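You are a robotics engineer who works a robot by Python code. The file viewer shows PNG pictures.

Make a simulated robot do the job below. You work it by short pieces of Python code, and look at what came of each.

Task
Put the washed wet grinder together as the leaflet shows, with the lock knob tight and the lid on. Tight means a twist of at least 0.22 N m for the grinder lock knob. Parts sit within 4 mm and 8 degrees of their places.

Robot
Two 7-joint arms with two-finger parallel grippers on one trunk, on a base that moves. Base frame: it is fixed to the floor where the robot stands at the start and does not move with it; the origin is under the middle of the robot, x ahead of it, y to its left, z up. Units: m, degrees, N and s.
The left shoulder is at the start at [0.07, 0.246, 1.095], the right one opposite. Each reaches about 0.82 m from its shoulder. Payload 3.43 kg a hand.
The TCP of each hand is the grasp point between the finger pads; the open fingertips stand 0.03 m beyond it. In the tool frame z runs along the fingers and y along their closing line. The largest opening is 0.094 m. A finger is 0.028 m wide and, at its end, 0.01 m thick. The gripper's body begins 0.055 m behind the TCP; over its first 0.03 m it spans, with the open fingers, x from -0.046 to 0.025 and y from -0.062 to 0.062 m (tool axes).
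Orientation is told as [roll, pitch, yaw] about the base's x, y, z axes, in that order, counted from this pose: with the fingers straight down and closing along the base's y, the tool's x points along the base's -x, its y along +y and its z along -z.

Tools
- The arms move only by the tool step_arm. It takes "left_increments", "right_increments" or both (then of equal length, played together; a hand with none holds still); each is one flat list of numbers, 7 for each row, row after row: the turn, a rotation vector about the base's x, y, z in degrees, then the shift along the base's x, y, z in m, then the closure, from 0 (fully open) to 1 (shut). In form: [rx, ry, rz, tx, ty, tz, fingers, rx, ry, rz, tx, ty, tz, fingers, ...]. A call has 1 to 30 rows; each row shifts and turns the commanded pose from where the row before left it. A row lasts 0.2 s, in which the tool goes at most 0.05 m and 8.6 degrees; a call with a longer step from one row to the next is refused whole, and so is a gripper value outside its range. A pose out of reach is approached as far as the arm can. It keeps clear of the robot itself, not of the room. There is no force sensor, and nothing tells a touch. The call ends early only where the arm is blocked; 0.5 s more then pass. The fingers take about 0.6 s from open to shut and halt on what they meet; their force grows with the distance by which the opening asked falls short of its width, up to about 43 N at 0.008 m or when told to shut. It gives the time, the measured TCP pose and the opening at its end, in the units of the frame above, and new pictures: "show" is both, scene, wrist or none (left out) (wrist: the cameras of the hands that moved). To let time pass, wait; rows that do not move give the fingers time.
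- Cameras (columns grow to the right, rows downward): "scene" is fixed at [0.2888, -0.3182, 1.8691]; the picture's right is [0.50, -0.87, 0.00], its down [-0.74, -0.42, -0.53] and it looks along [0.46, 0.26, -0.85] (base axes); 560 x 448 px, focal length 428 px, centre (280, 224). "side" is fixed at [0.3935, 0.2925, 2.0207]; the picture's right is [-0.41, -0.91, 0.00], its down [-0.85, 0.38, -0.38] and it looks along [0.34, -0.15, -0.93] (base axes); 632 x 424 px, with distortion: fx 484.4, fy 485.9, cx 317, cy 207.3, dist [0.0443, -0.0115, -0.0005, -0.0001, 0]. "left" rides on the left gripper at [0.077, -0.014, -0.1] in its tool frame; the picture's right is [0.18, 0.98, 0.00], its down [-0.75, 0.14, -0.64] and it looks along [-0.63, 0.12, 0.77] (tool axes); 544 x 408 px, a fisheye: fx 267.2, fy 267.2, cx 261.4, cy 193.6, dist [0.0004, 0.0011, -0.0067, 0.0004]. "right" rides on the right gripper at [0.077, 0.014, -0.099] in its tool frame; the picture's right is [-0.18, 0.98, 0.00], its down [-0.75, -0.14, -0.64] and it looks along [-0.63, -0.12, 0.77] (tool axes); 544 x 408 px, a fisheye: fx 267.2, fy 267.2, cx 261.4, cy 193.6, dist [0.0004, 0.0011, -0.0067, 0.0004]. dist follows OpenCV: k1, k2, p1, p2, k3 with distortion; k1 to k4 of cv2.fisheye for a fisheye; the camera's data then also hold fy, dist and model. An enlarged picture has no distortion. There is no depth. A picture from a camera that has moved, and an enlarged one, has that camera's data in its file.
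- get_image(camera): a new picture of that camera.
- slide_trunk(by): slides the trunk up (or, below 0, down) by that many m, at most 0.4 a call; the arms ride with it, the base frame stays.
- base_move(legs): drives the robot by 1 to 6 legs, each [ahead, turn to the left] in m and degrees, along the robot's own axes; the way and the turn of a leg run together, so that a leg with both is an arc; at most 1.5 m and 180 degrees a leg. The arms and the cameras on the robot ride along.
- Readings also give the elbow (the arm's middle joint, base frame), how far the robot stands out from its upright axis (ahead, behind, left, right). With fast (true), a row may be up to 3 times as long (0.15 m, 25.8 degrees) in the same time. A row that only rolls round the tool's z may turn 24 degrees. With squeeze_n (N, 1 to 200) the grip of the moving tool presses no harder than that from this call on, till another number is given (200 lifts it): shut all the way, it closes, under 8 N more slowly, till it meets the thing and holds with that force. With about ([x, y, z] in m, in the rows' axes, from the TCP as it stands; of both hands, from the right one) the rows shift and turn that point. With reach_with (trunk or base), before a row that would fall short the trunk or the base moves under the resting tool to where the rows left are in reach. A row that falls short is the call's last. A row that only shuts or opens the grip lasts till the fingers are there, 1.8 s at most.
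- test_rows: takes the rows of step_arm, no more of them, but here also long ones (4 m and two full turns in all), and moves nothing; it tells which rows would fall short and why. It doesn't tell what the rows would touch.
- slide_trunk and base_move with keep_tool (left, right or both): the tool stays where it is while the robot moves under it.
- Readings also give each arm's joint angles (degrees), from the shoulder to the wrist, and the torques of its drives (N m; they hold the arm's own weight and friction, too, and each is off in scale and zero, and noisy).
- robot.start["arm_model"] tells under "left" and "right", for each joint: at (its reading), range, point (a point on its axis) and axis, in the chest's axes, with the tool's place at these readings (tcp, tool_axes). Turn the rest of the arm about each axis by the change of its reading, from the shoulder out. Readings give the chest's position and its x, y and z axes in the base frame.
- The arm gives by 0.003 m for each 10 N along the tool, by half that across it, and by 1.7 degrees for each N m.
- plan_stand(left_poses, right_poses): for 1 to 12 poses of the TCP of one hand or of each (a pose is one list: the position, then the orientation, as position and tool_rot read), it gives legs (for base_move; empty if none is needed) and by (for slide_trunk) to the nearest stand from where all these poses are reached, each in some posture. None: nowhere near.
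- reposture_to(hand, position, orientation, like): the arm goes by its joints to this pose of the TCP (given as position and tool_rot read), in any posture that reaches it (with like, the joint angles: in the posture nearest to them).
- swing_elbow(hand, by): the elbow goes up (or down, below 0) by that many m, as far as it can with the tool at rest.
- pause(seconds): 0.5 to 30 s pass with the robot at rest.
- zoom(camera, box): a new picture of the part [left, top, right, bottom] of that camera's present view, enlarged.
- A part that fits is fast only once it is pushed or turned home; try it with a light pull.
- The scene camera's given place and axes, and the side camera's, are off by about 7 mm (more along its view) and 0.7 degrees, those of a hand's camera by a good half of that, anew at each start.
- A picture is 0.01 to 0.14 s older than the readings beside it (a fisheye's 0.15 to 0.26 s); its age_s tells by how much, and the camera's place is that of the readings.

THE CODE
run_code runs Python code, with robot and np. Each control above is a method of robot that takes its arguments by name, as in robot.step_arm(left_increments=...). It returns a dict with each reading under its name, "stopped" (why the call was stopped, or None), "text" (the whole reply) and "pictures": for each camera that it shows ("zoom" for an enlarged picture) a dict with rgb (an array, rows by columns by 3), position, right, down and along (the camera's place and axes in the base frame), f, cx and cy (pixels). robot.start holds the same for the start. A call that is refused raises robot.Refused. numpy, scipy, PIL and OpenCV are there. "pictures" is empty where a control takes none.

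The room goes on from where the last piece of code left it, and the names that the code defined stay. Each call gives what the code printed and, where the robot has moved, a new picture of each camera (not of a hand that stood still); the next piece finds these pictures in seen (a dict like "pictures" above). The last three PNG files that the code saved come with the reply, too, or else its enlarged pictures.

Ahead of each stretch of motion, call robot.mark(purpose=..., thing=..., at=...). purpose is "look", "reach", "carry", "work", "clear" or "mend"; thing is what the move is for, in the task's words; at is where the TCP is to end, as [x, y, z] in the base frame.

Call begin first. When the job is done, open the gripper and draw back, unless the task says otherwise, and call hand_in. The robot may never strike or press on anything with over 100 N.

Request:
begin()

```text
The code runs in /workdir/runs/start0.
clock: 0.0
left_position: [0.5131, 0.2849, 1.1461]
left_tool_rot: [0.0, -0.1, -0.1]
left_width: 0.0938
left_joint angles: [163.7, 2.0, -4.2, 83.5, 28.3, -96.0, 24.6]
left_joint torques: [16.56, -1.75, 0.1, -10.11, 0.01, -0.15, -0.24]
left_elbow: [0.18, 0.261, 1.3657]
right_position: [0.3359, -0.1277, 1.2241]
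right_tool_rot: [0.1, 0.0, 0.0]
right_width: 0.0939
right_joint angles: [156.8, 38.6, 70.8, 104.2, 98.5, 129.1, -163.3]
right_joint torques: [8.44, -1.58, 4.96, -6.62, 0.02, -0.04, -0.01]
right_elbow: [0.1741, -0.4033, 1.3158]
trunk travel left (down, up): [-0.675, 0.165]
robot x, y, heading: [-0.0002, 0.0005, -0.1]
stands out: [0.568, 0.272, 0.347, 0.478]
chest position: [-0.0003, 0.0008, 1.095]
chest axes: [[1.0, 0.0, -0.0001], [0.0, 1.0, 0.0], [0.0001, 0.0, 1.0]]
at 0 s; pictures: scene, right, left, side
```

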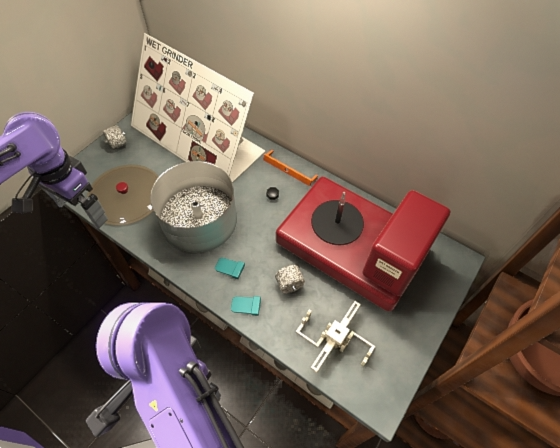

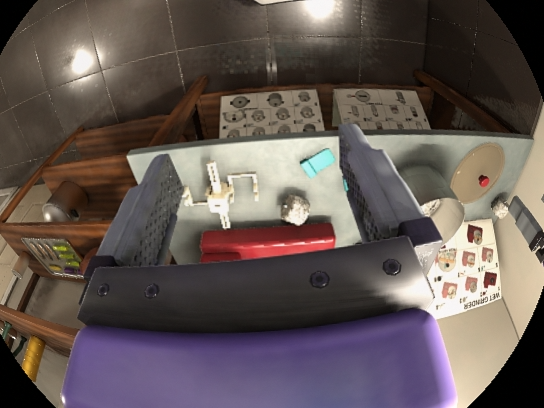

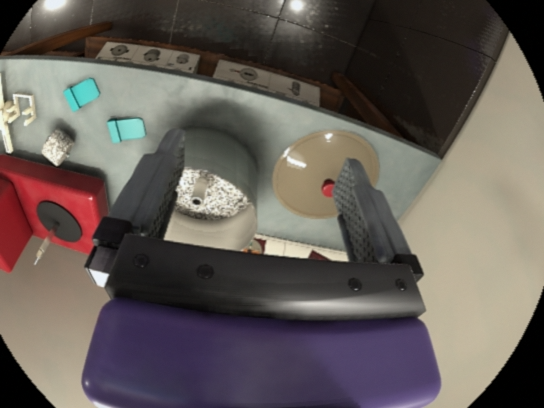

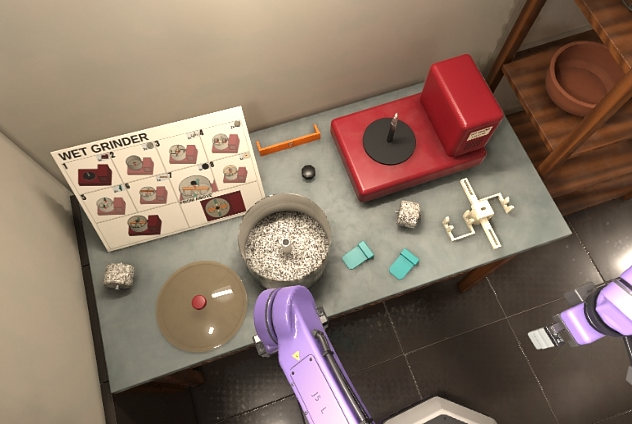

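```python
from PIL import Image
import cv2, json
print(robot.start.keys())
r=robot.zoom(camera="side", box=[45,100,275,260])
print(r['text']); print({k:(v if k!='rgb' else v.shape) for k,v in r['pictures']['zoom'].items()})
Image.fromarray(r['pictures']['zoom']['rgb']).save('a.png')
r=robot.zoom(camera="scene", box=[120,25,270,175])
Image.fromarray(r['pictures']['zoom']['rgb']).save('b.png')
```

```text
dict_keys(['stopped', 'text', 'clock', 'left_position', 'left_tool_rot', 'left_width', 'left_joint angles', 'left_joint torques', 'left_elbow', 'right_position', 'right_tool_rot', 'right_width', 'right_joint angles', 'right_joint torques', 'right_elbow', 'trunk travel left (down, up)', 'robot x, y, heading', 'stands out', 'chest position', 'chest axes', 'pictures', 'arm_model'])
2.65 times; it has an f, cx and cy of its own
{'position': array([0.3935, 0.2925, 2.0207]), 'right': array([-0.4075, -0.9132,  0.    ]), 'down': array([-0.8457,  0.3773, -0.3774]), 'along': array([ 0.3447, -0.1538, -0.926 ]), 'f': 1282.5, 'cx': 726.9, 'cy': 282.2, 'age_s': 0.052, 'rgb': (421, 632, 3)}
at 0 s; pictures: a.png, b.png
```

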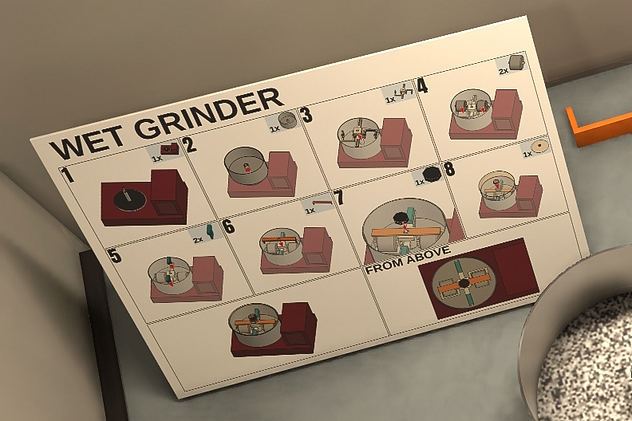

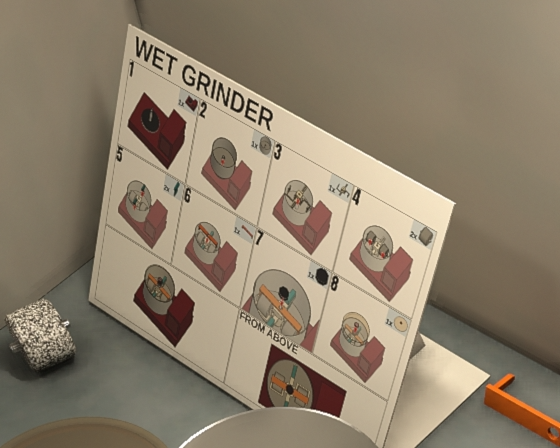

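```python
def Z(cam, box, name=None, up=1):
    r=robot.zoom(camera=cam, box=[int(v) for v in box])
    p=r['pictures']['zoom']
    if name:
        im=Image.fromarray(p['rgb'])
        if up!=1: im=im.resize((int(im.width*up),int(im.height*up)),Image.LANCZOS)
        im.save(name)
    return p
Z('side',[110,125,205,190],'a.png',2)
Z('side',[160,115,255,180],'b.png',2)
Z('side',[85,165,180,240],'c.png',2)
```

```text
at 0 s; pictures: a.png, b.png, c.png
```

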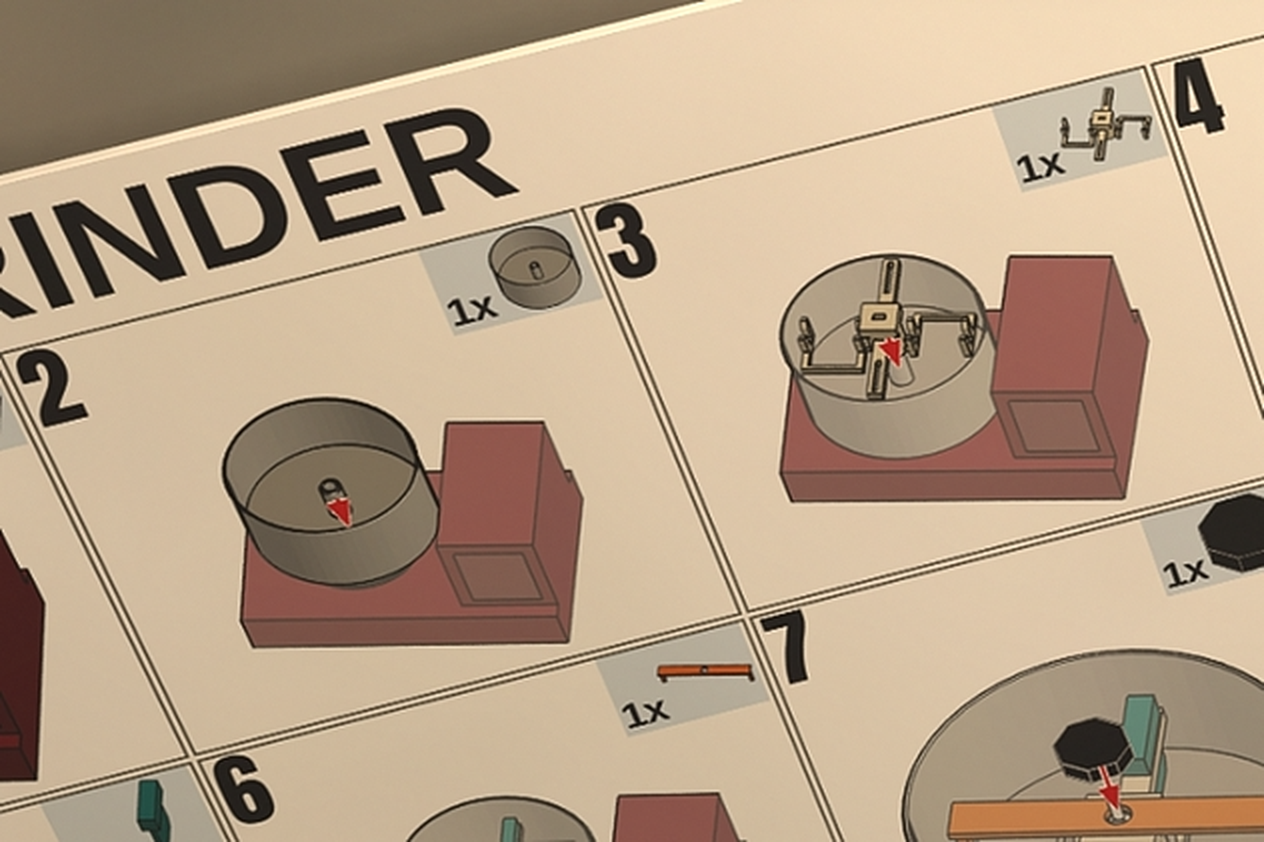

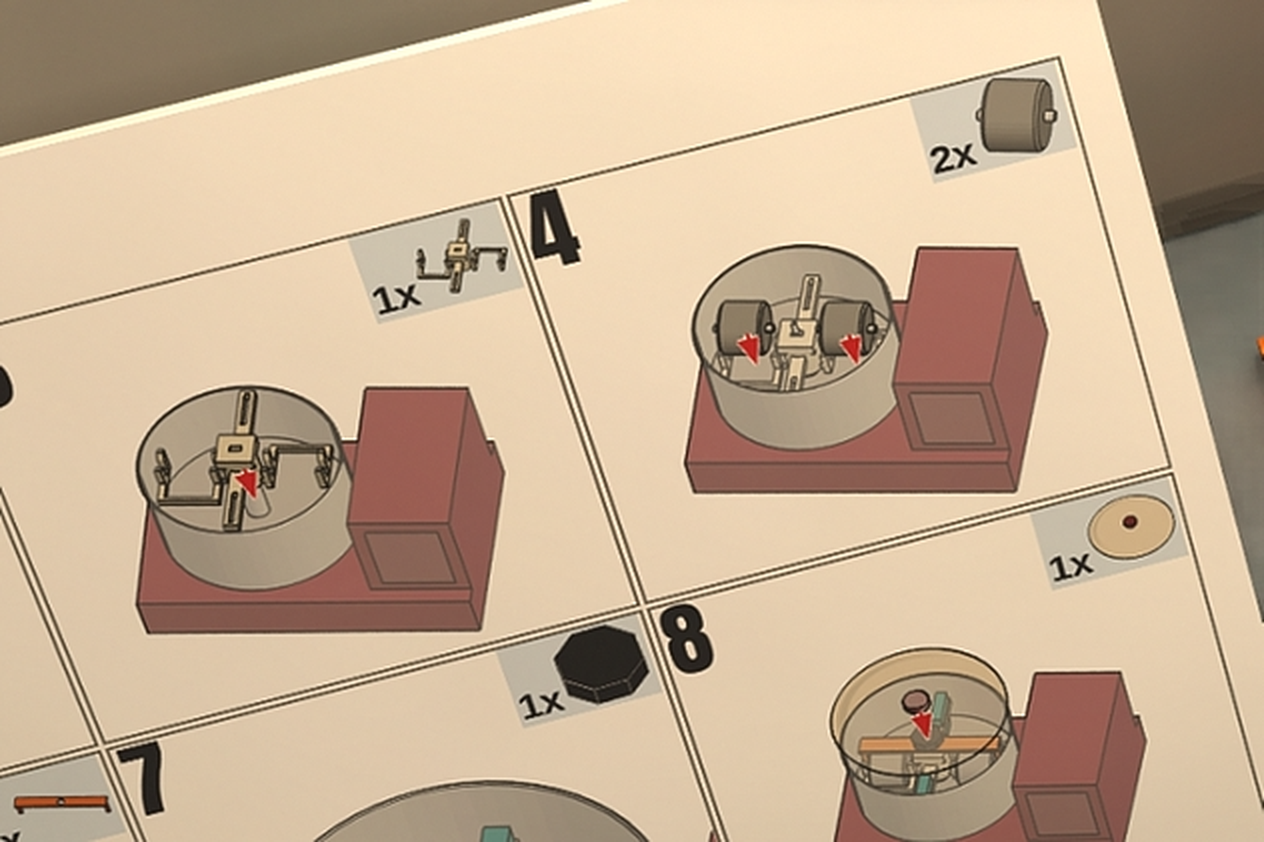

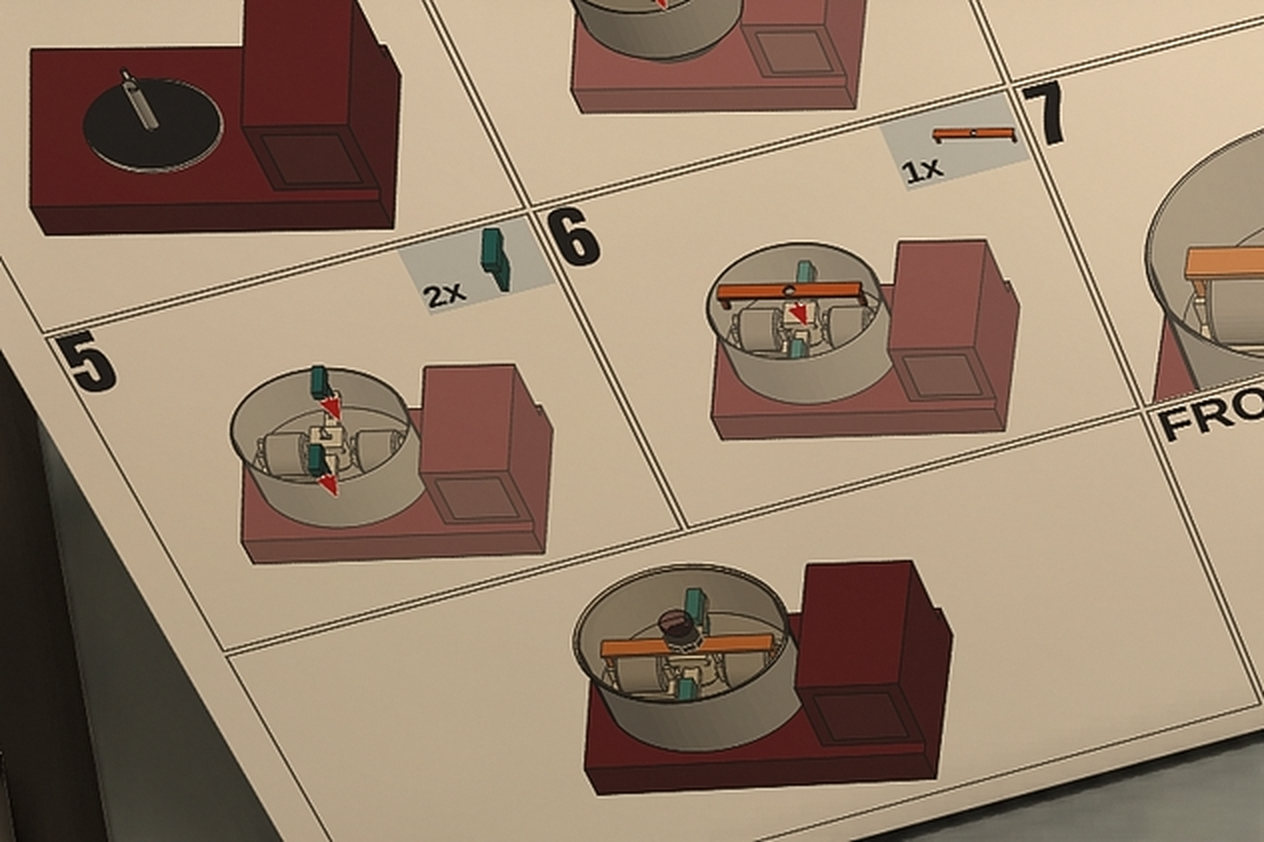

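```python
Z('side',[165,150,260,225],'a.png',2)
Z('scene',[170,75,255,145],'b.png',2)
Z('scene',[130,70,215,145],'c.png',2)
```

```text
at 0 s; pictures: a.png, b.png, c.png
```

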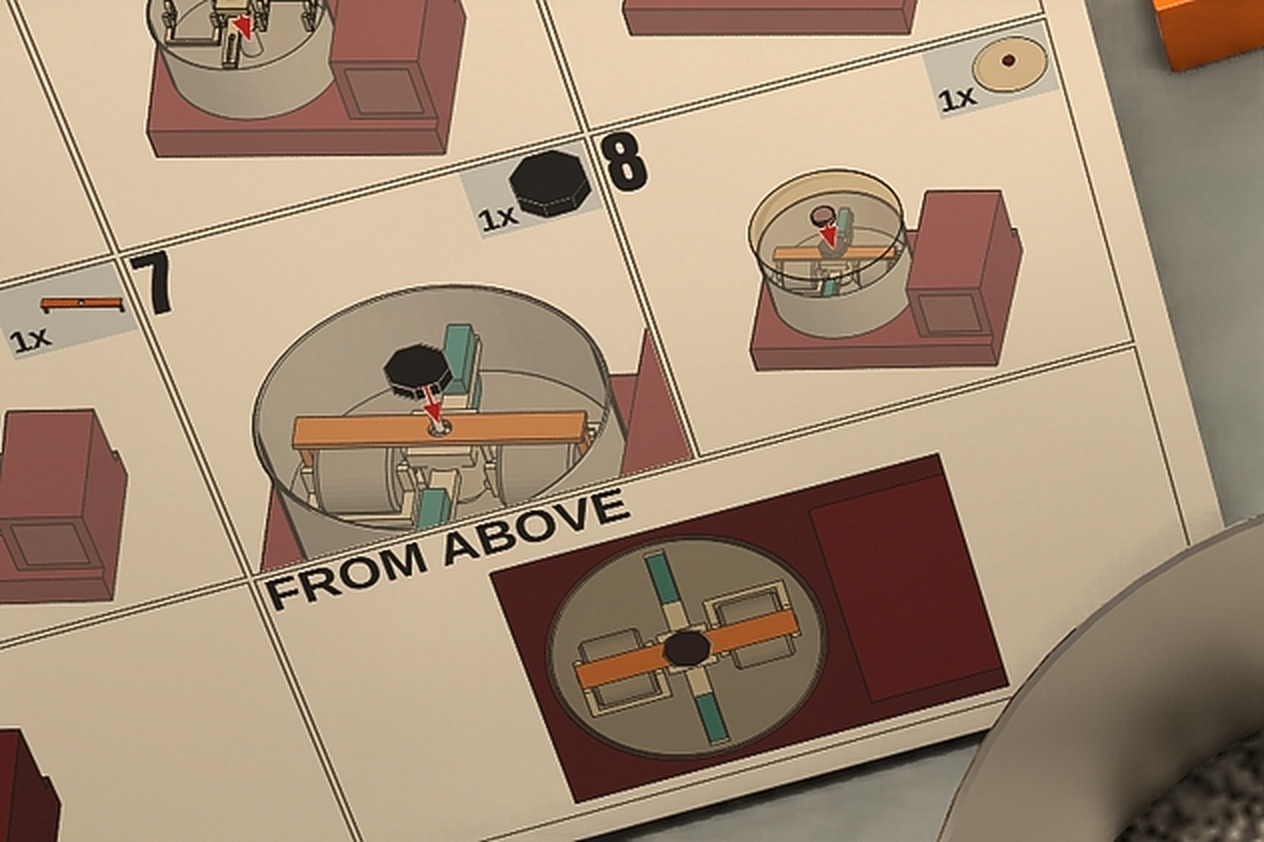

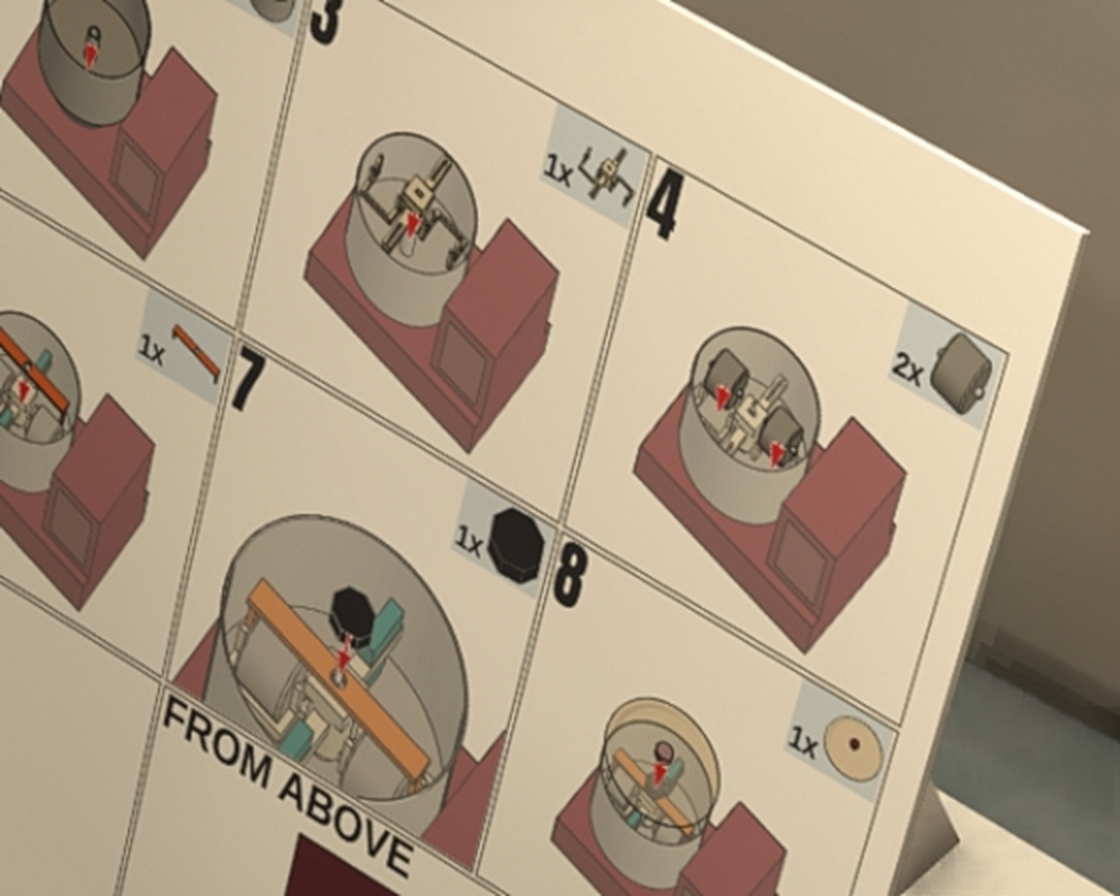

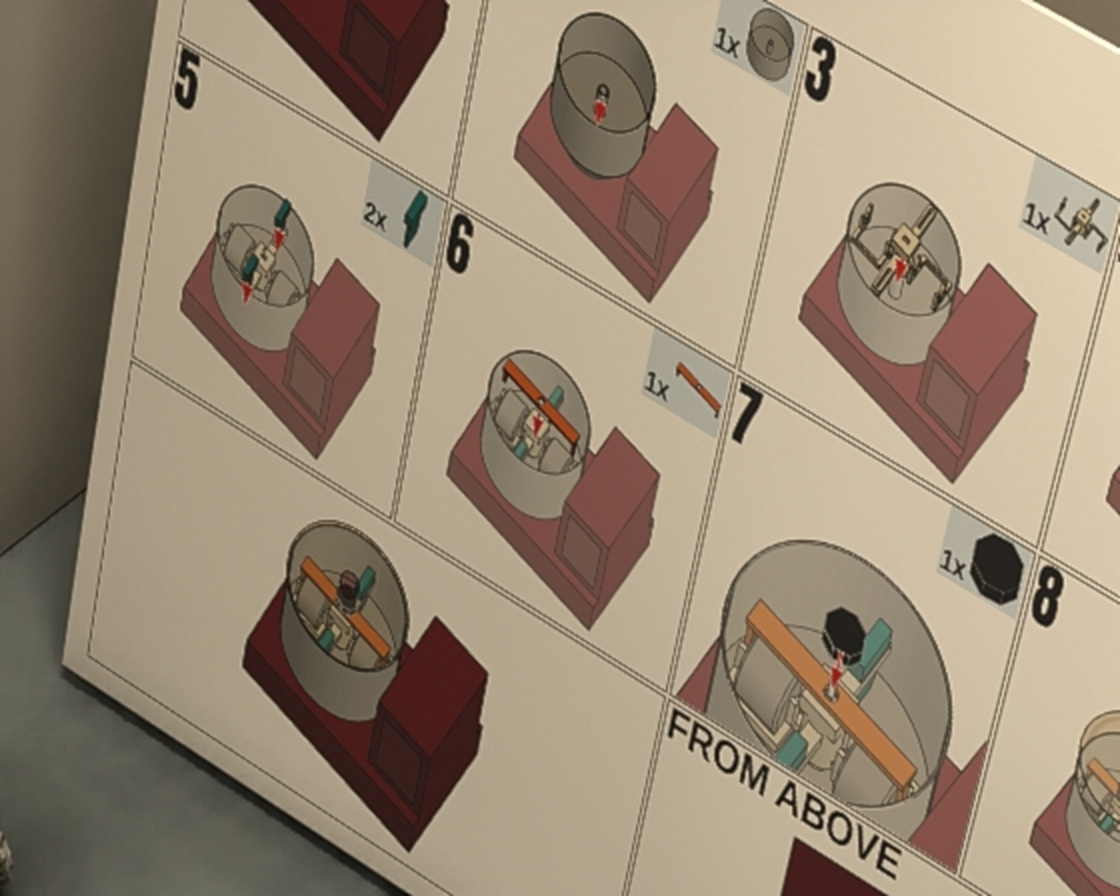

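```python
Z('right',[210,80,330,150],'a.png',2)
Z('right',[320,75,440,145],'b.png',2)
Z('right',[130,130,370,270],'c.png',2)
```

```text
at 0 s; pictures: a.png, b.png, c.png
```

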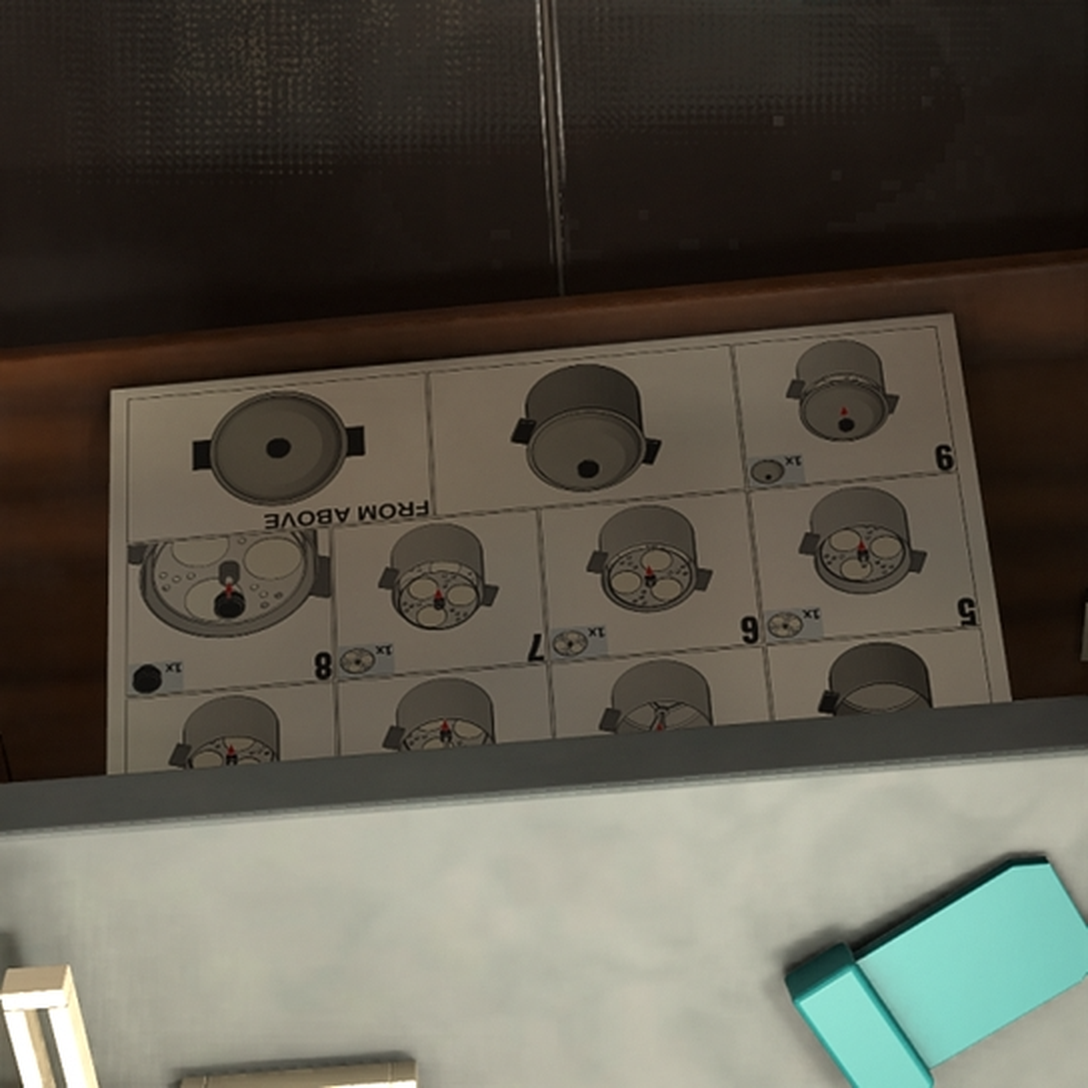

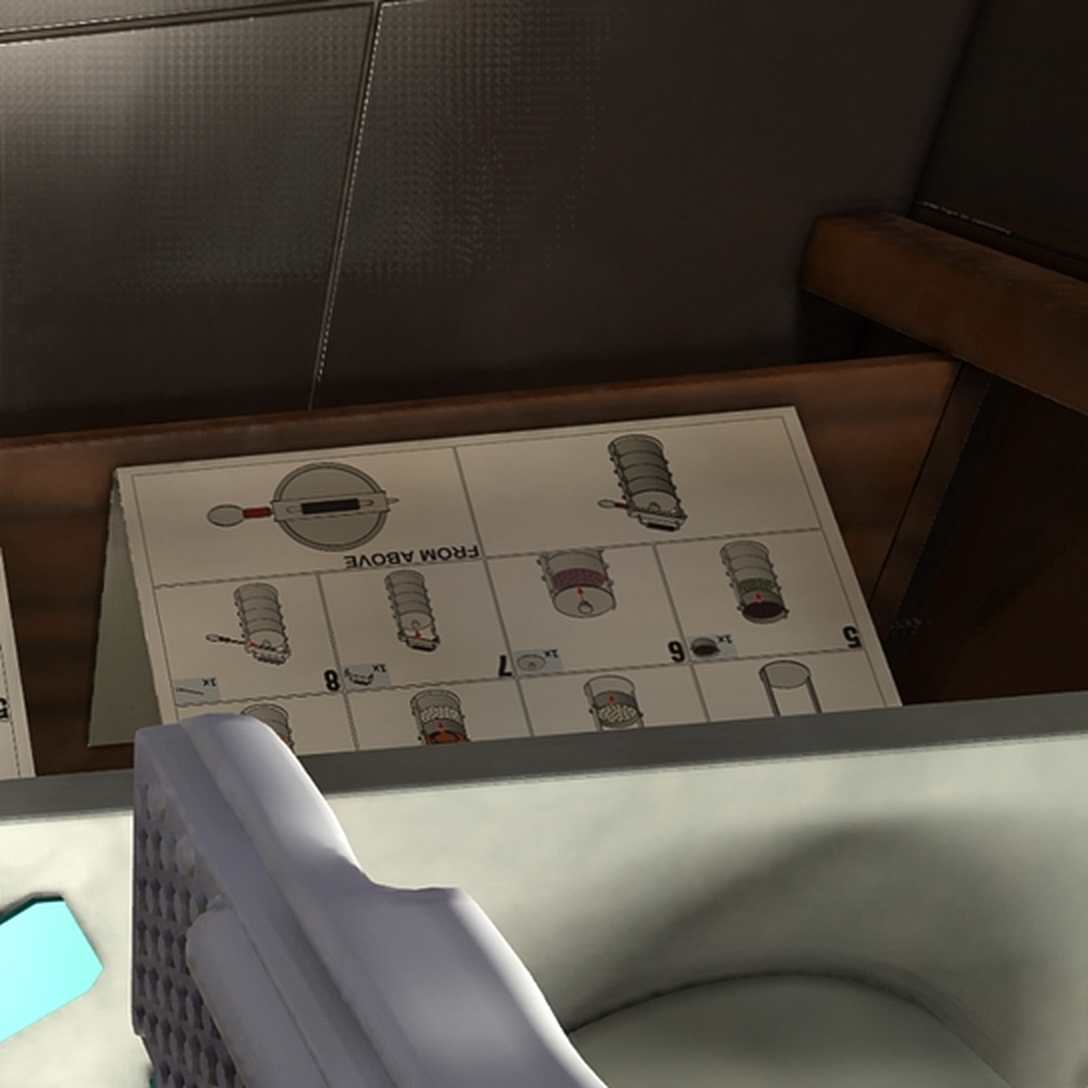

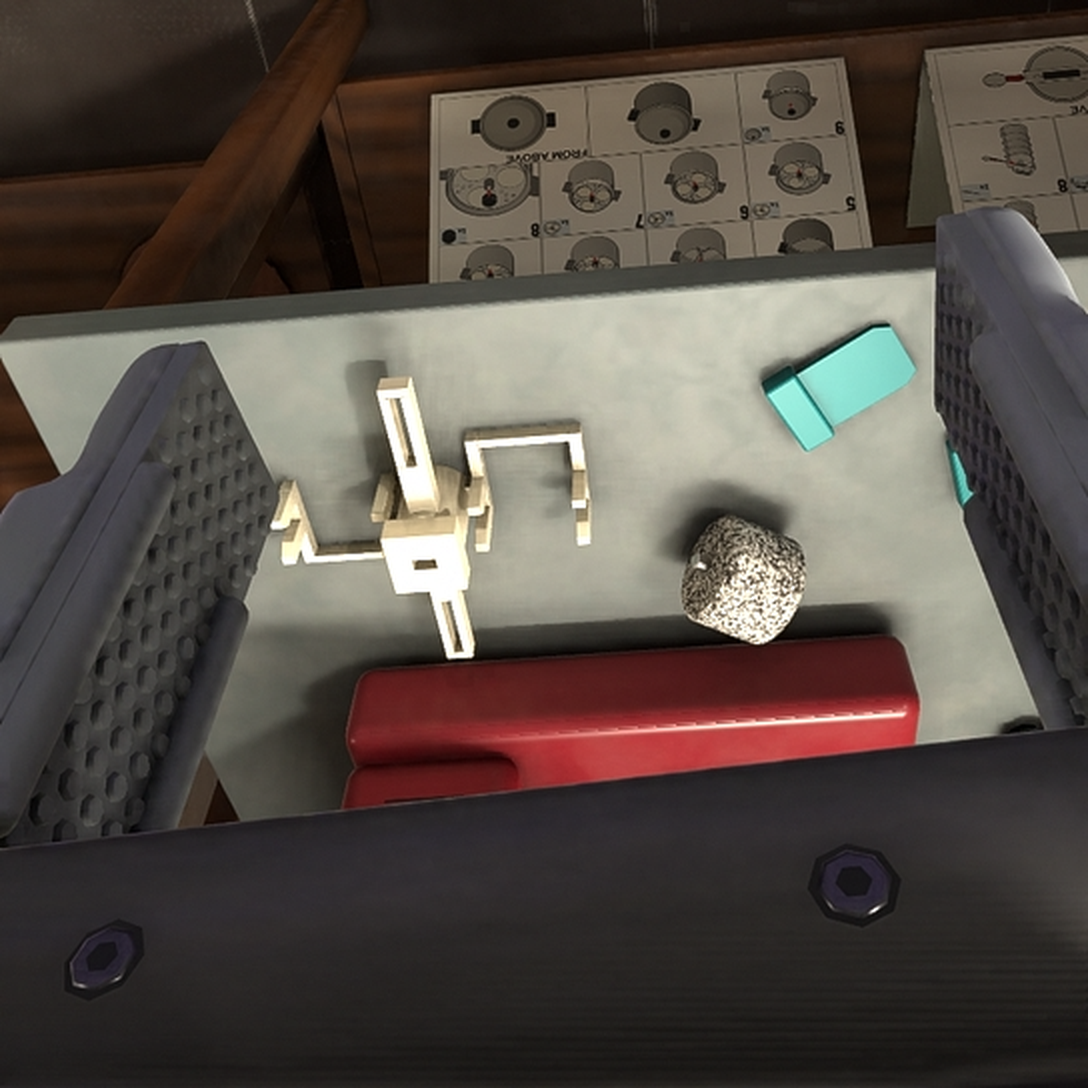

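```python
P={}
P['h_side']=Z('side',[430,170,530,255],'a.png',2)
P['h_scene']=Z('scene',[288,292,386,378],'b.png',2)
P['h_right']=Z('right',[175,150,270,240],'c.png',2)
```

```text
at 0 s; pictures: a.png, b.png, c.png
```

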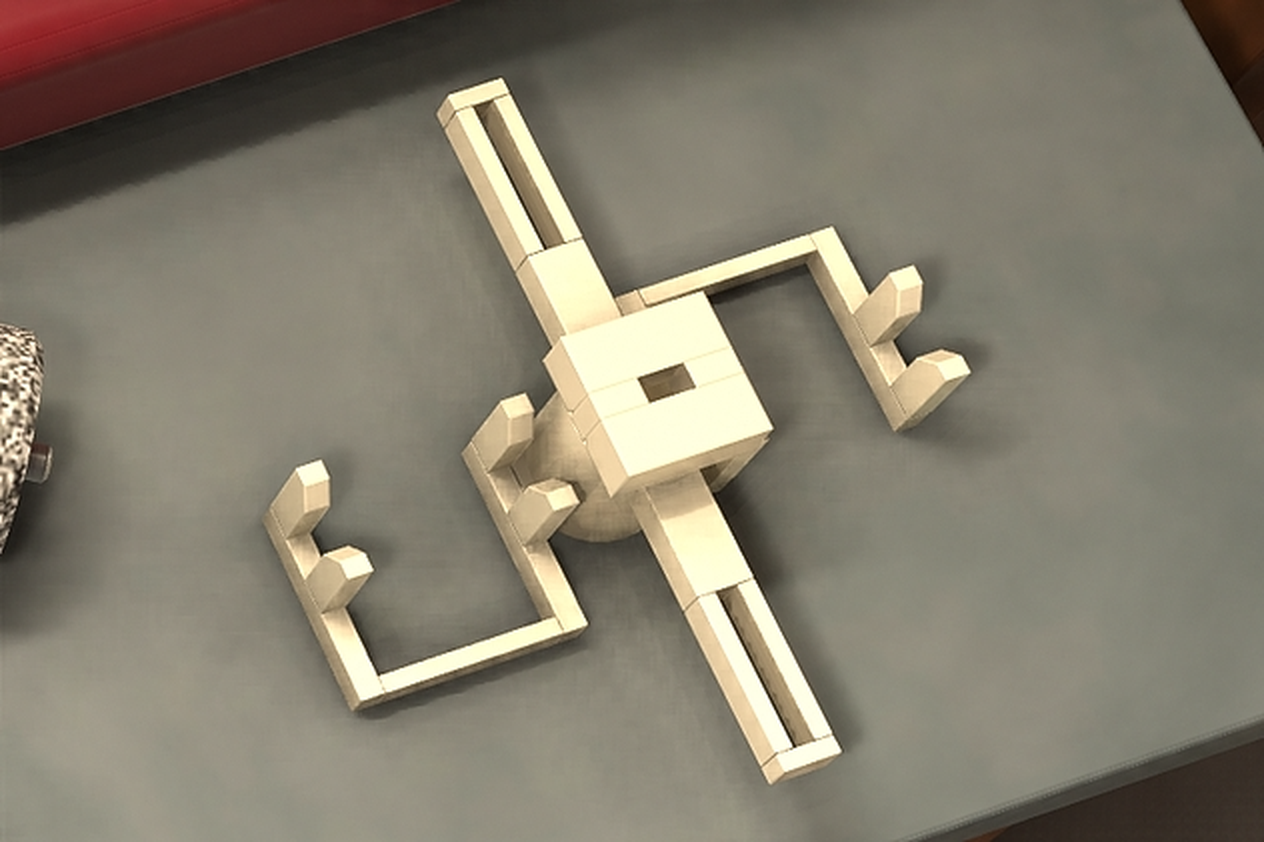

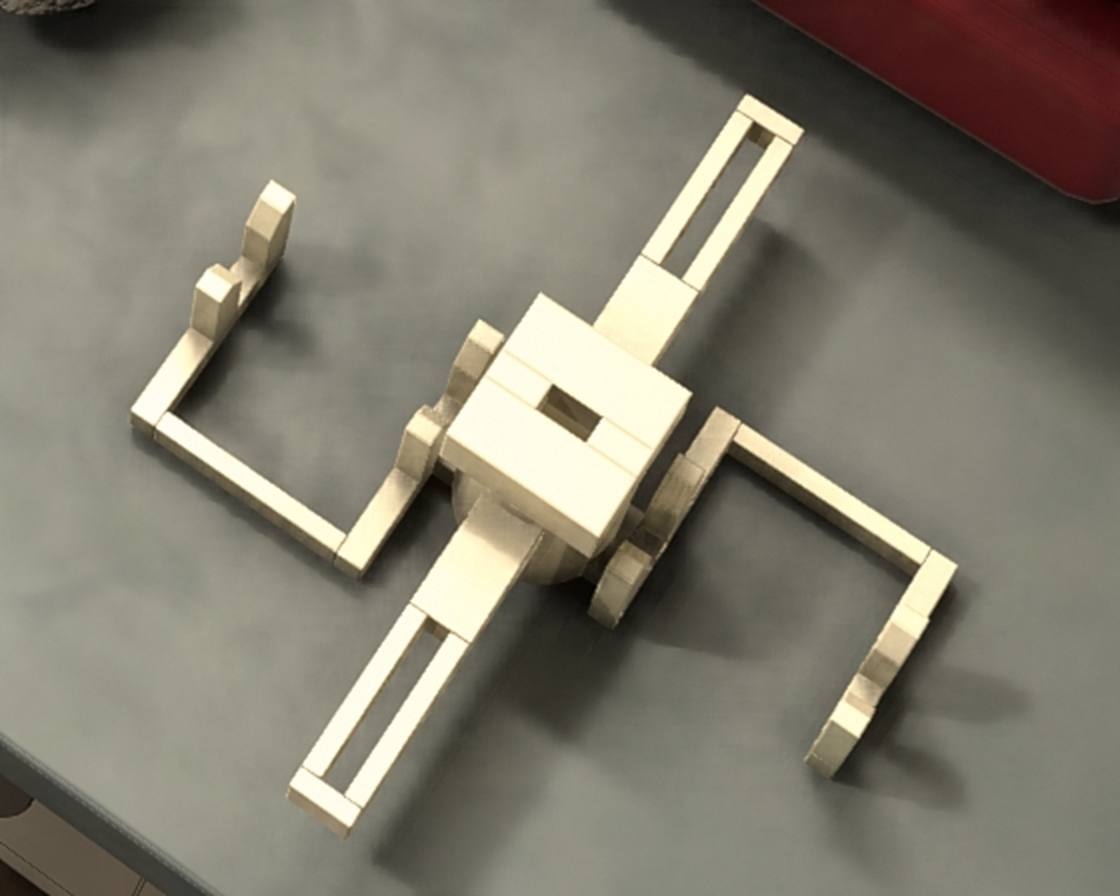

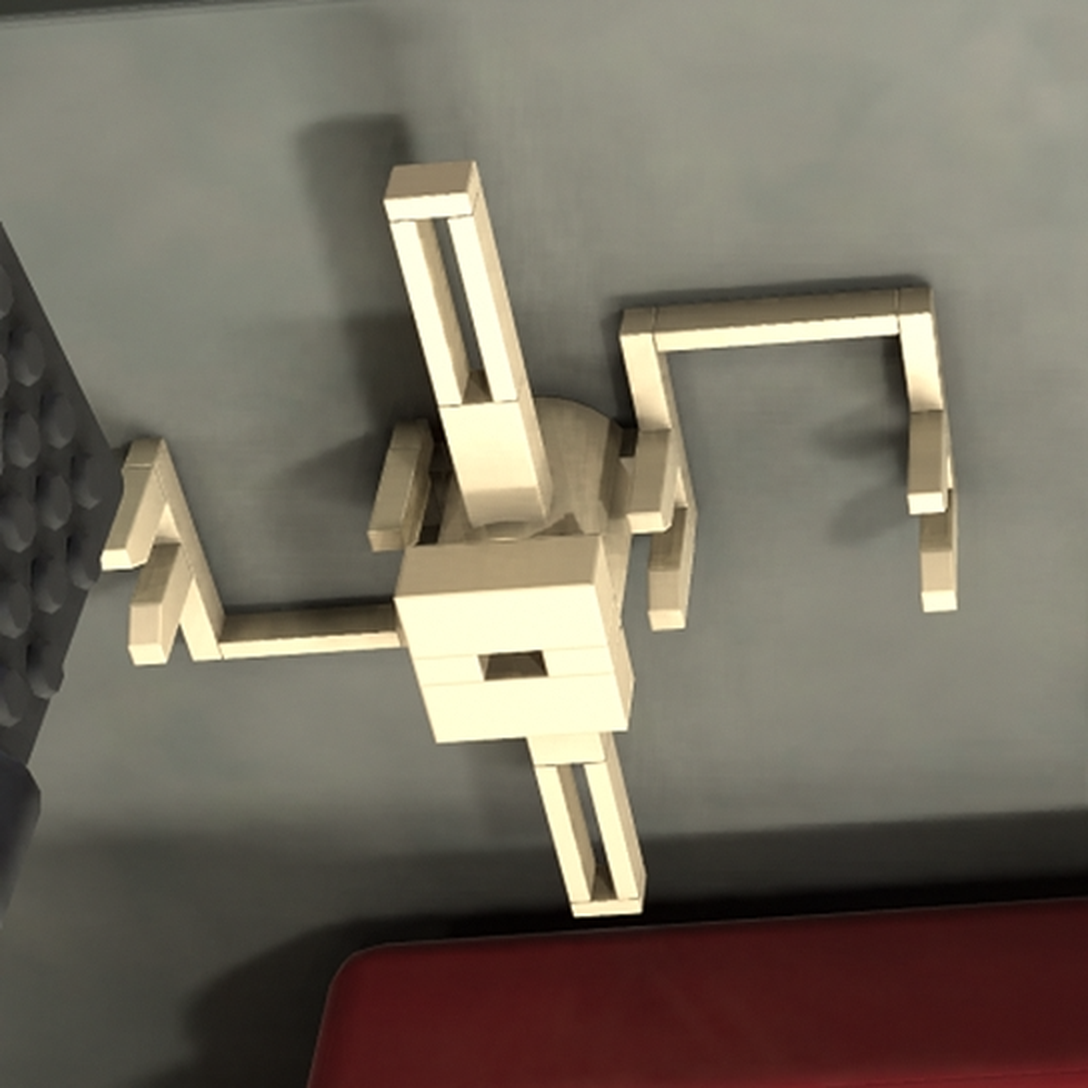

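```python
P['s_side']=Z('side',[345,100,440,175],'a.png',2)
P['s_scene']=Z('scene',[295,180,385,250],'b.png',2)
P['s_left']=Z('left',[15,190,105,275],'c.png',2)
```

```text
at 0 s; pictures: a.png, b.png, c.png
```

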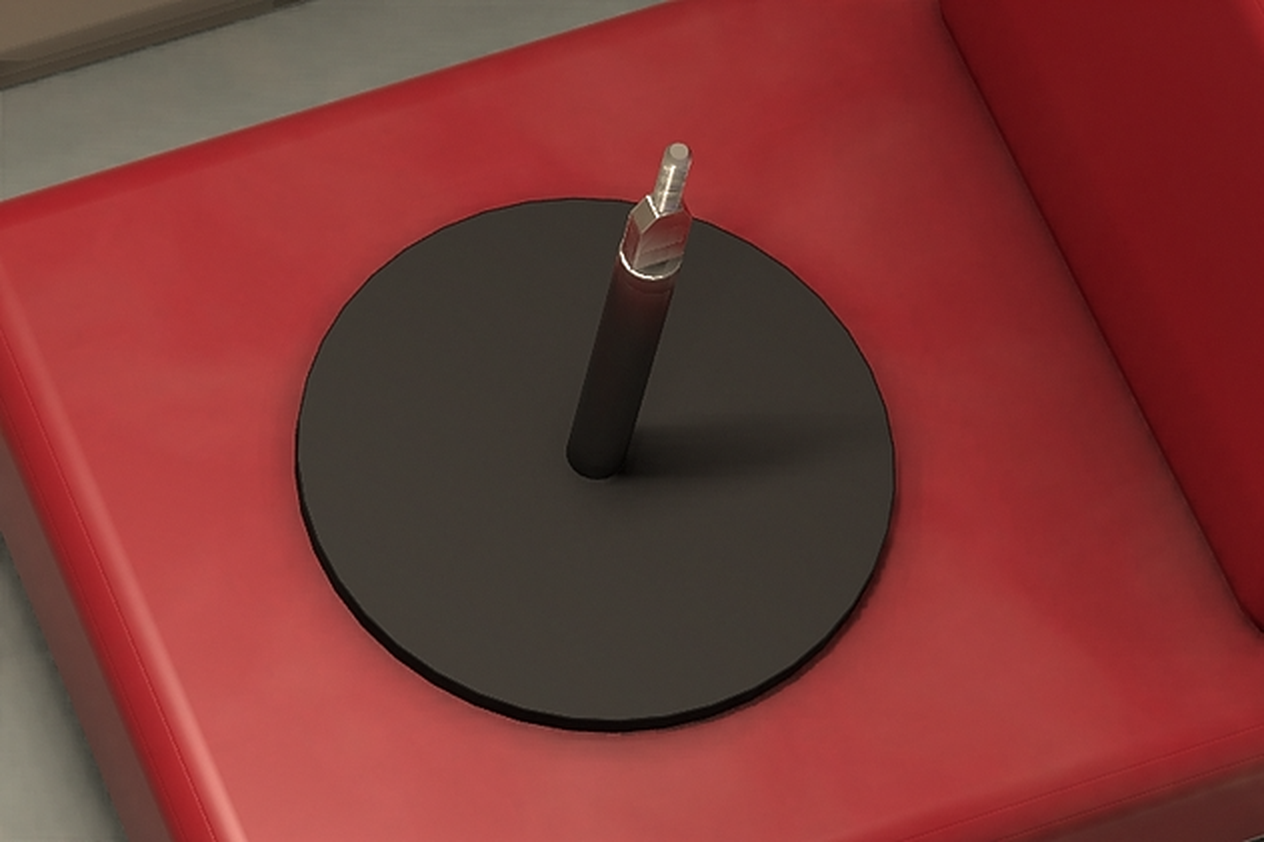

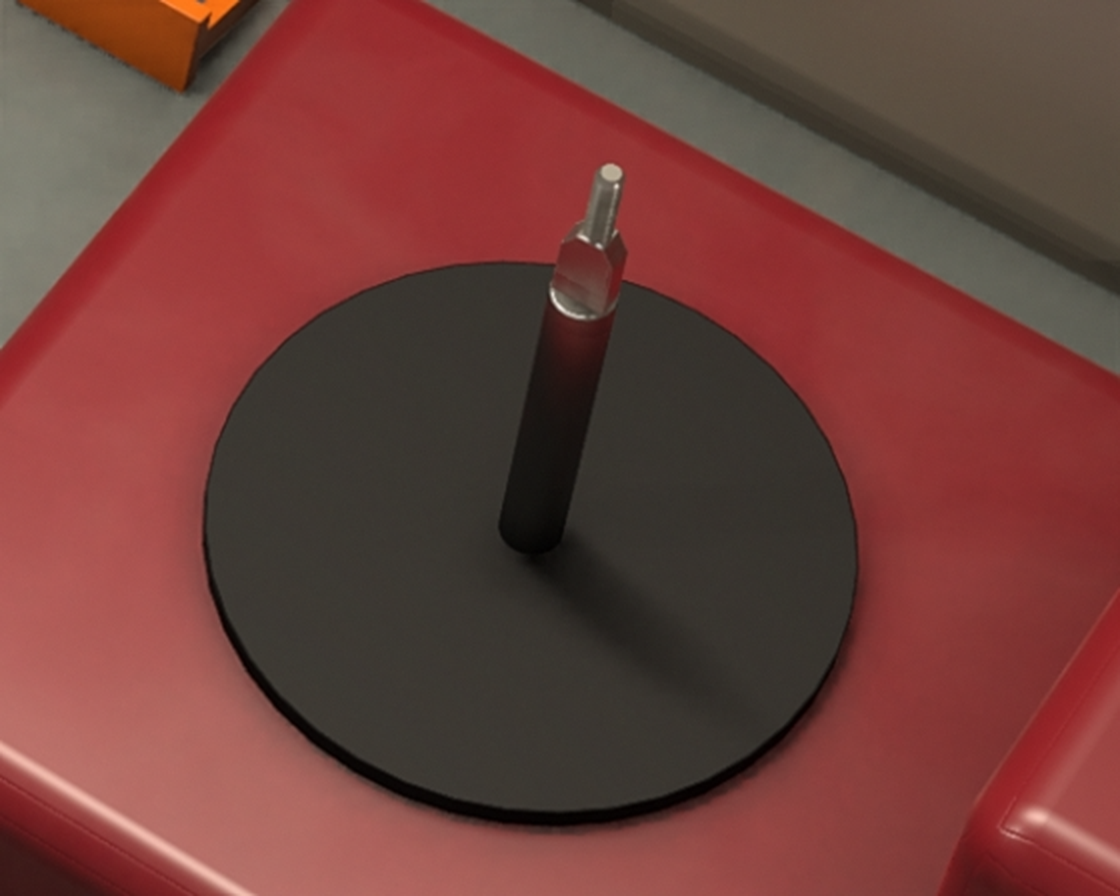

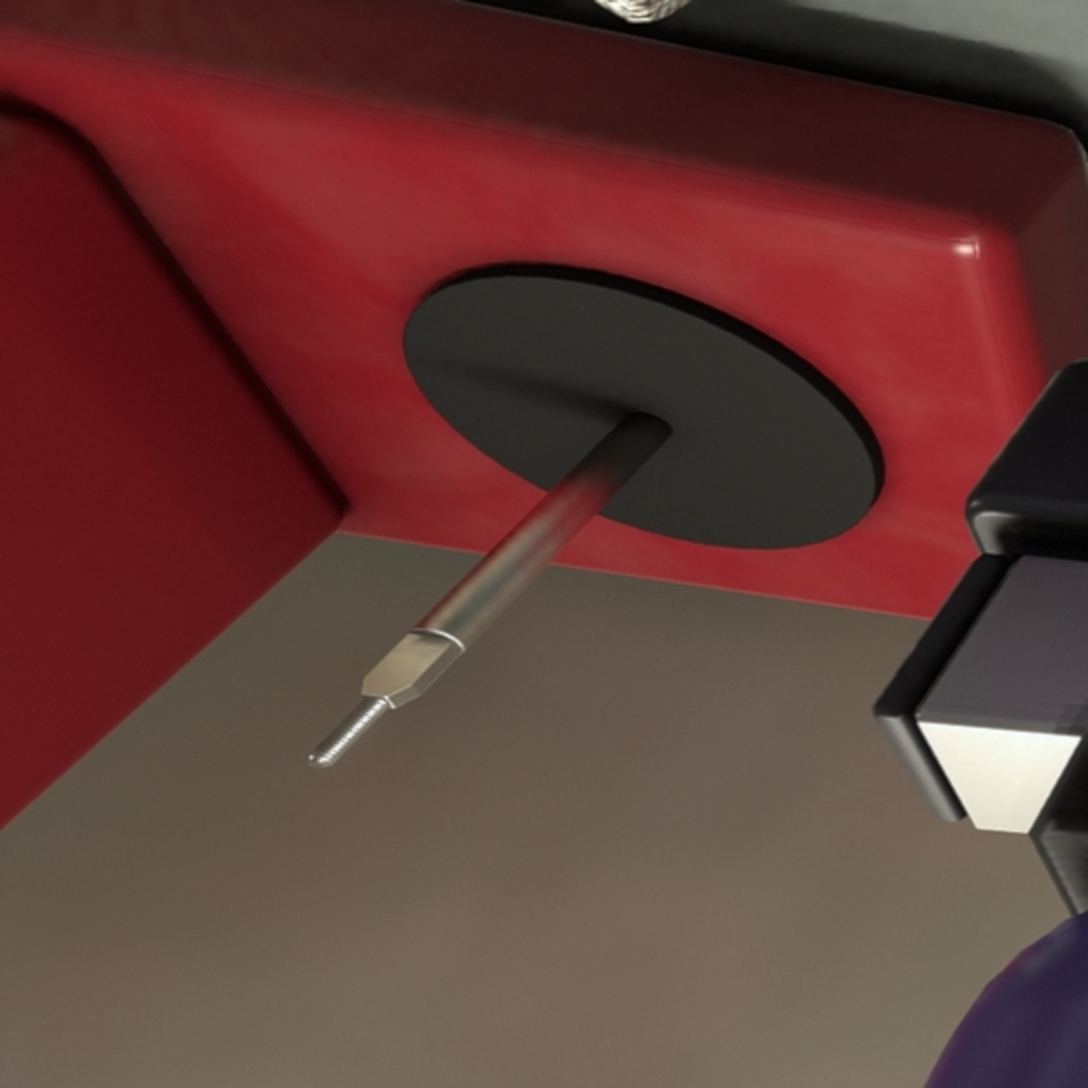

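```python
P['d_side']=Z('side',[220,185,350,295],'a.png',2)
P['d_scene']=Z('scene',[140,155,250,260],'b.png',2)
P['d_left']=Z('left',[150,120,280,260],'c.png',2)
```

```text
at 0 s; pictures: a.png, b.png, c.png
```

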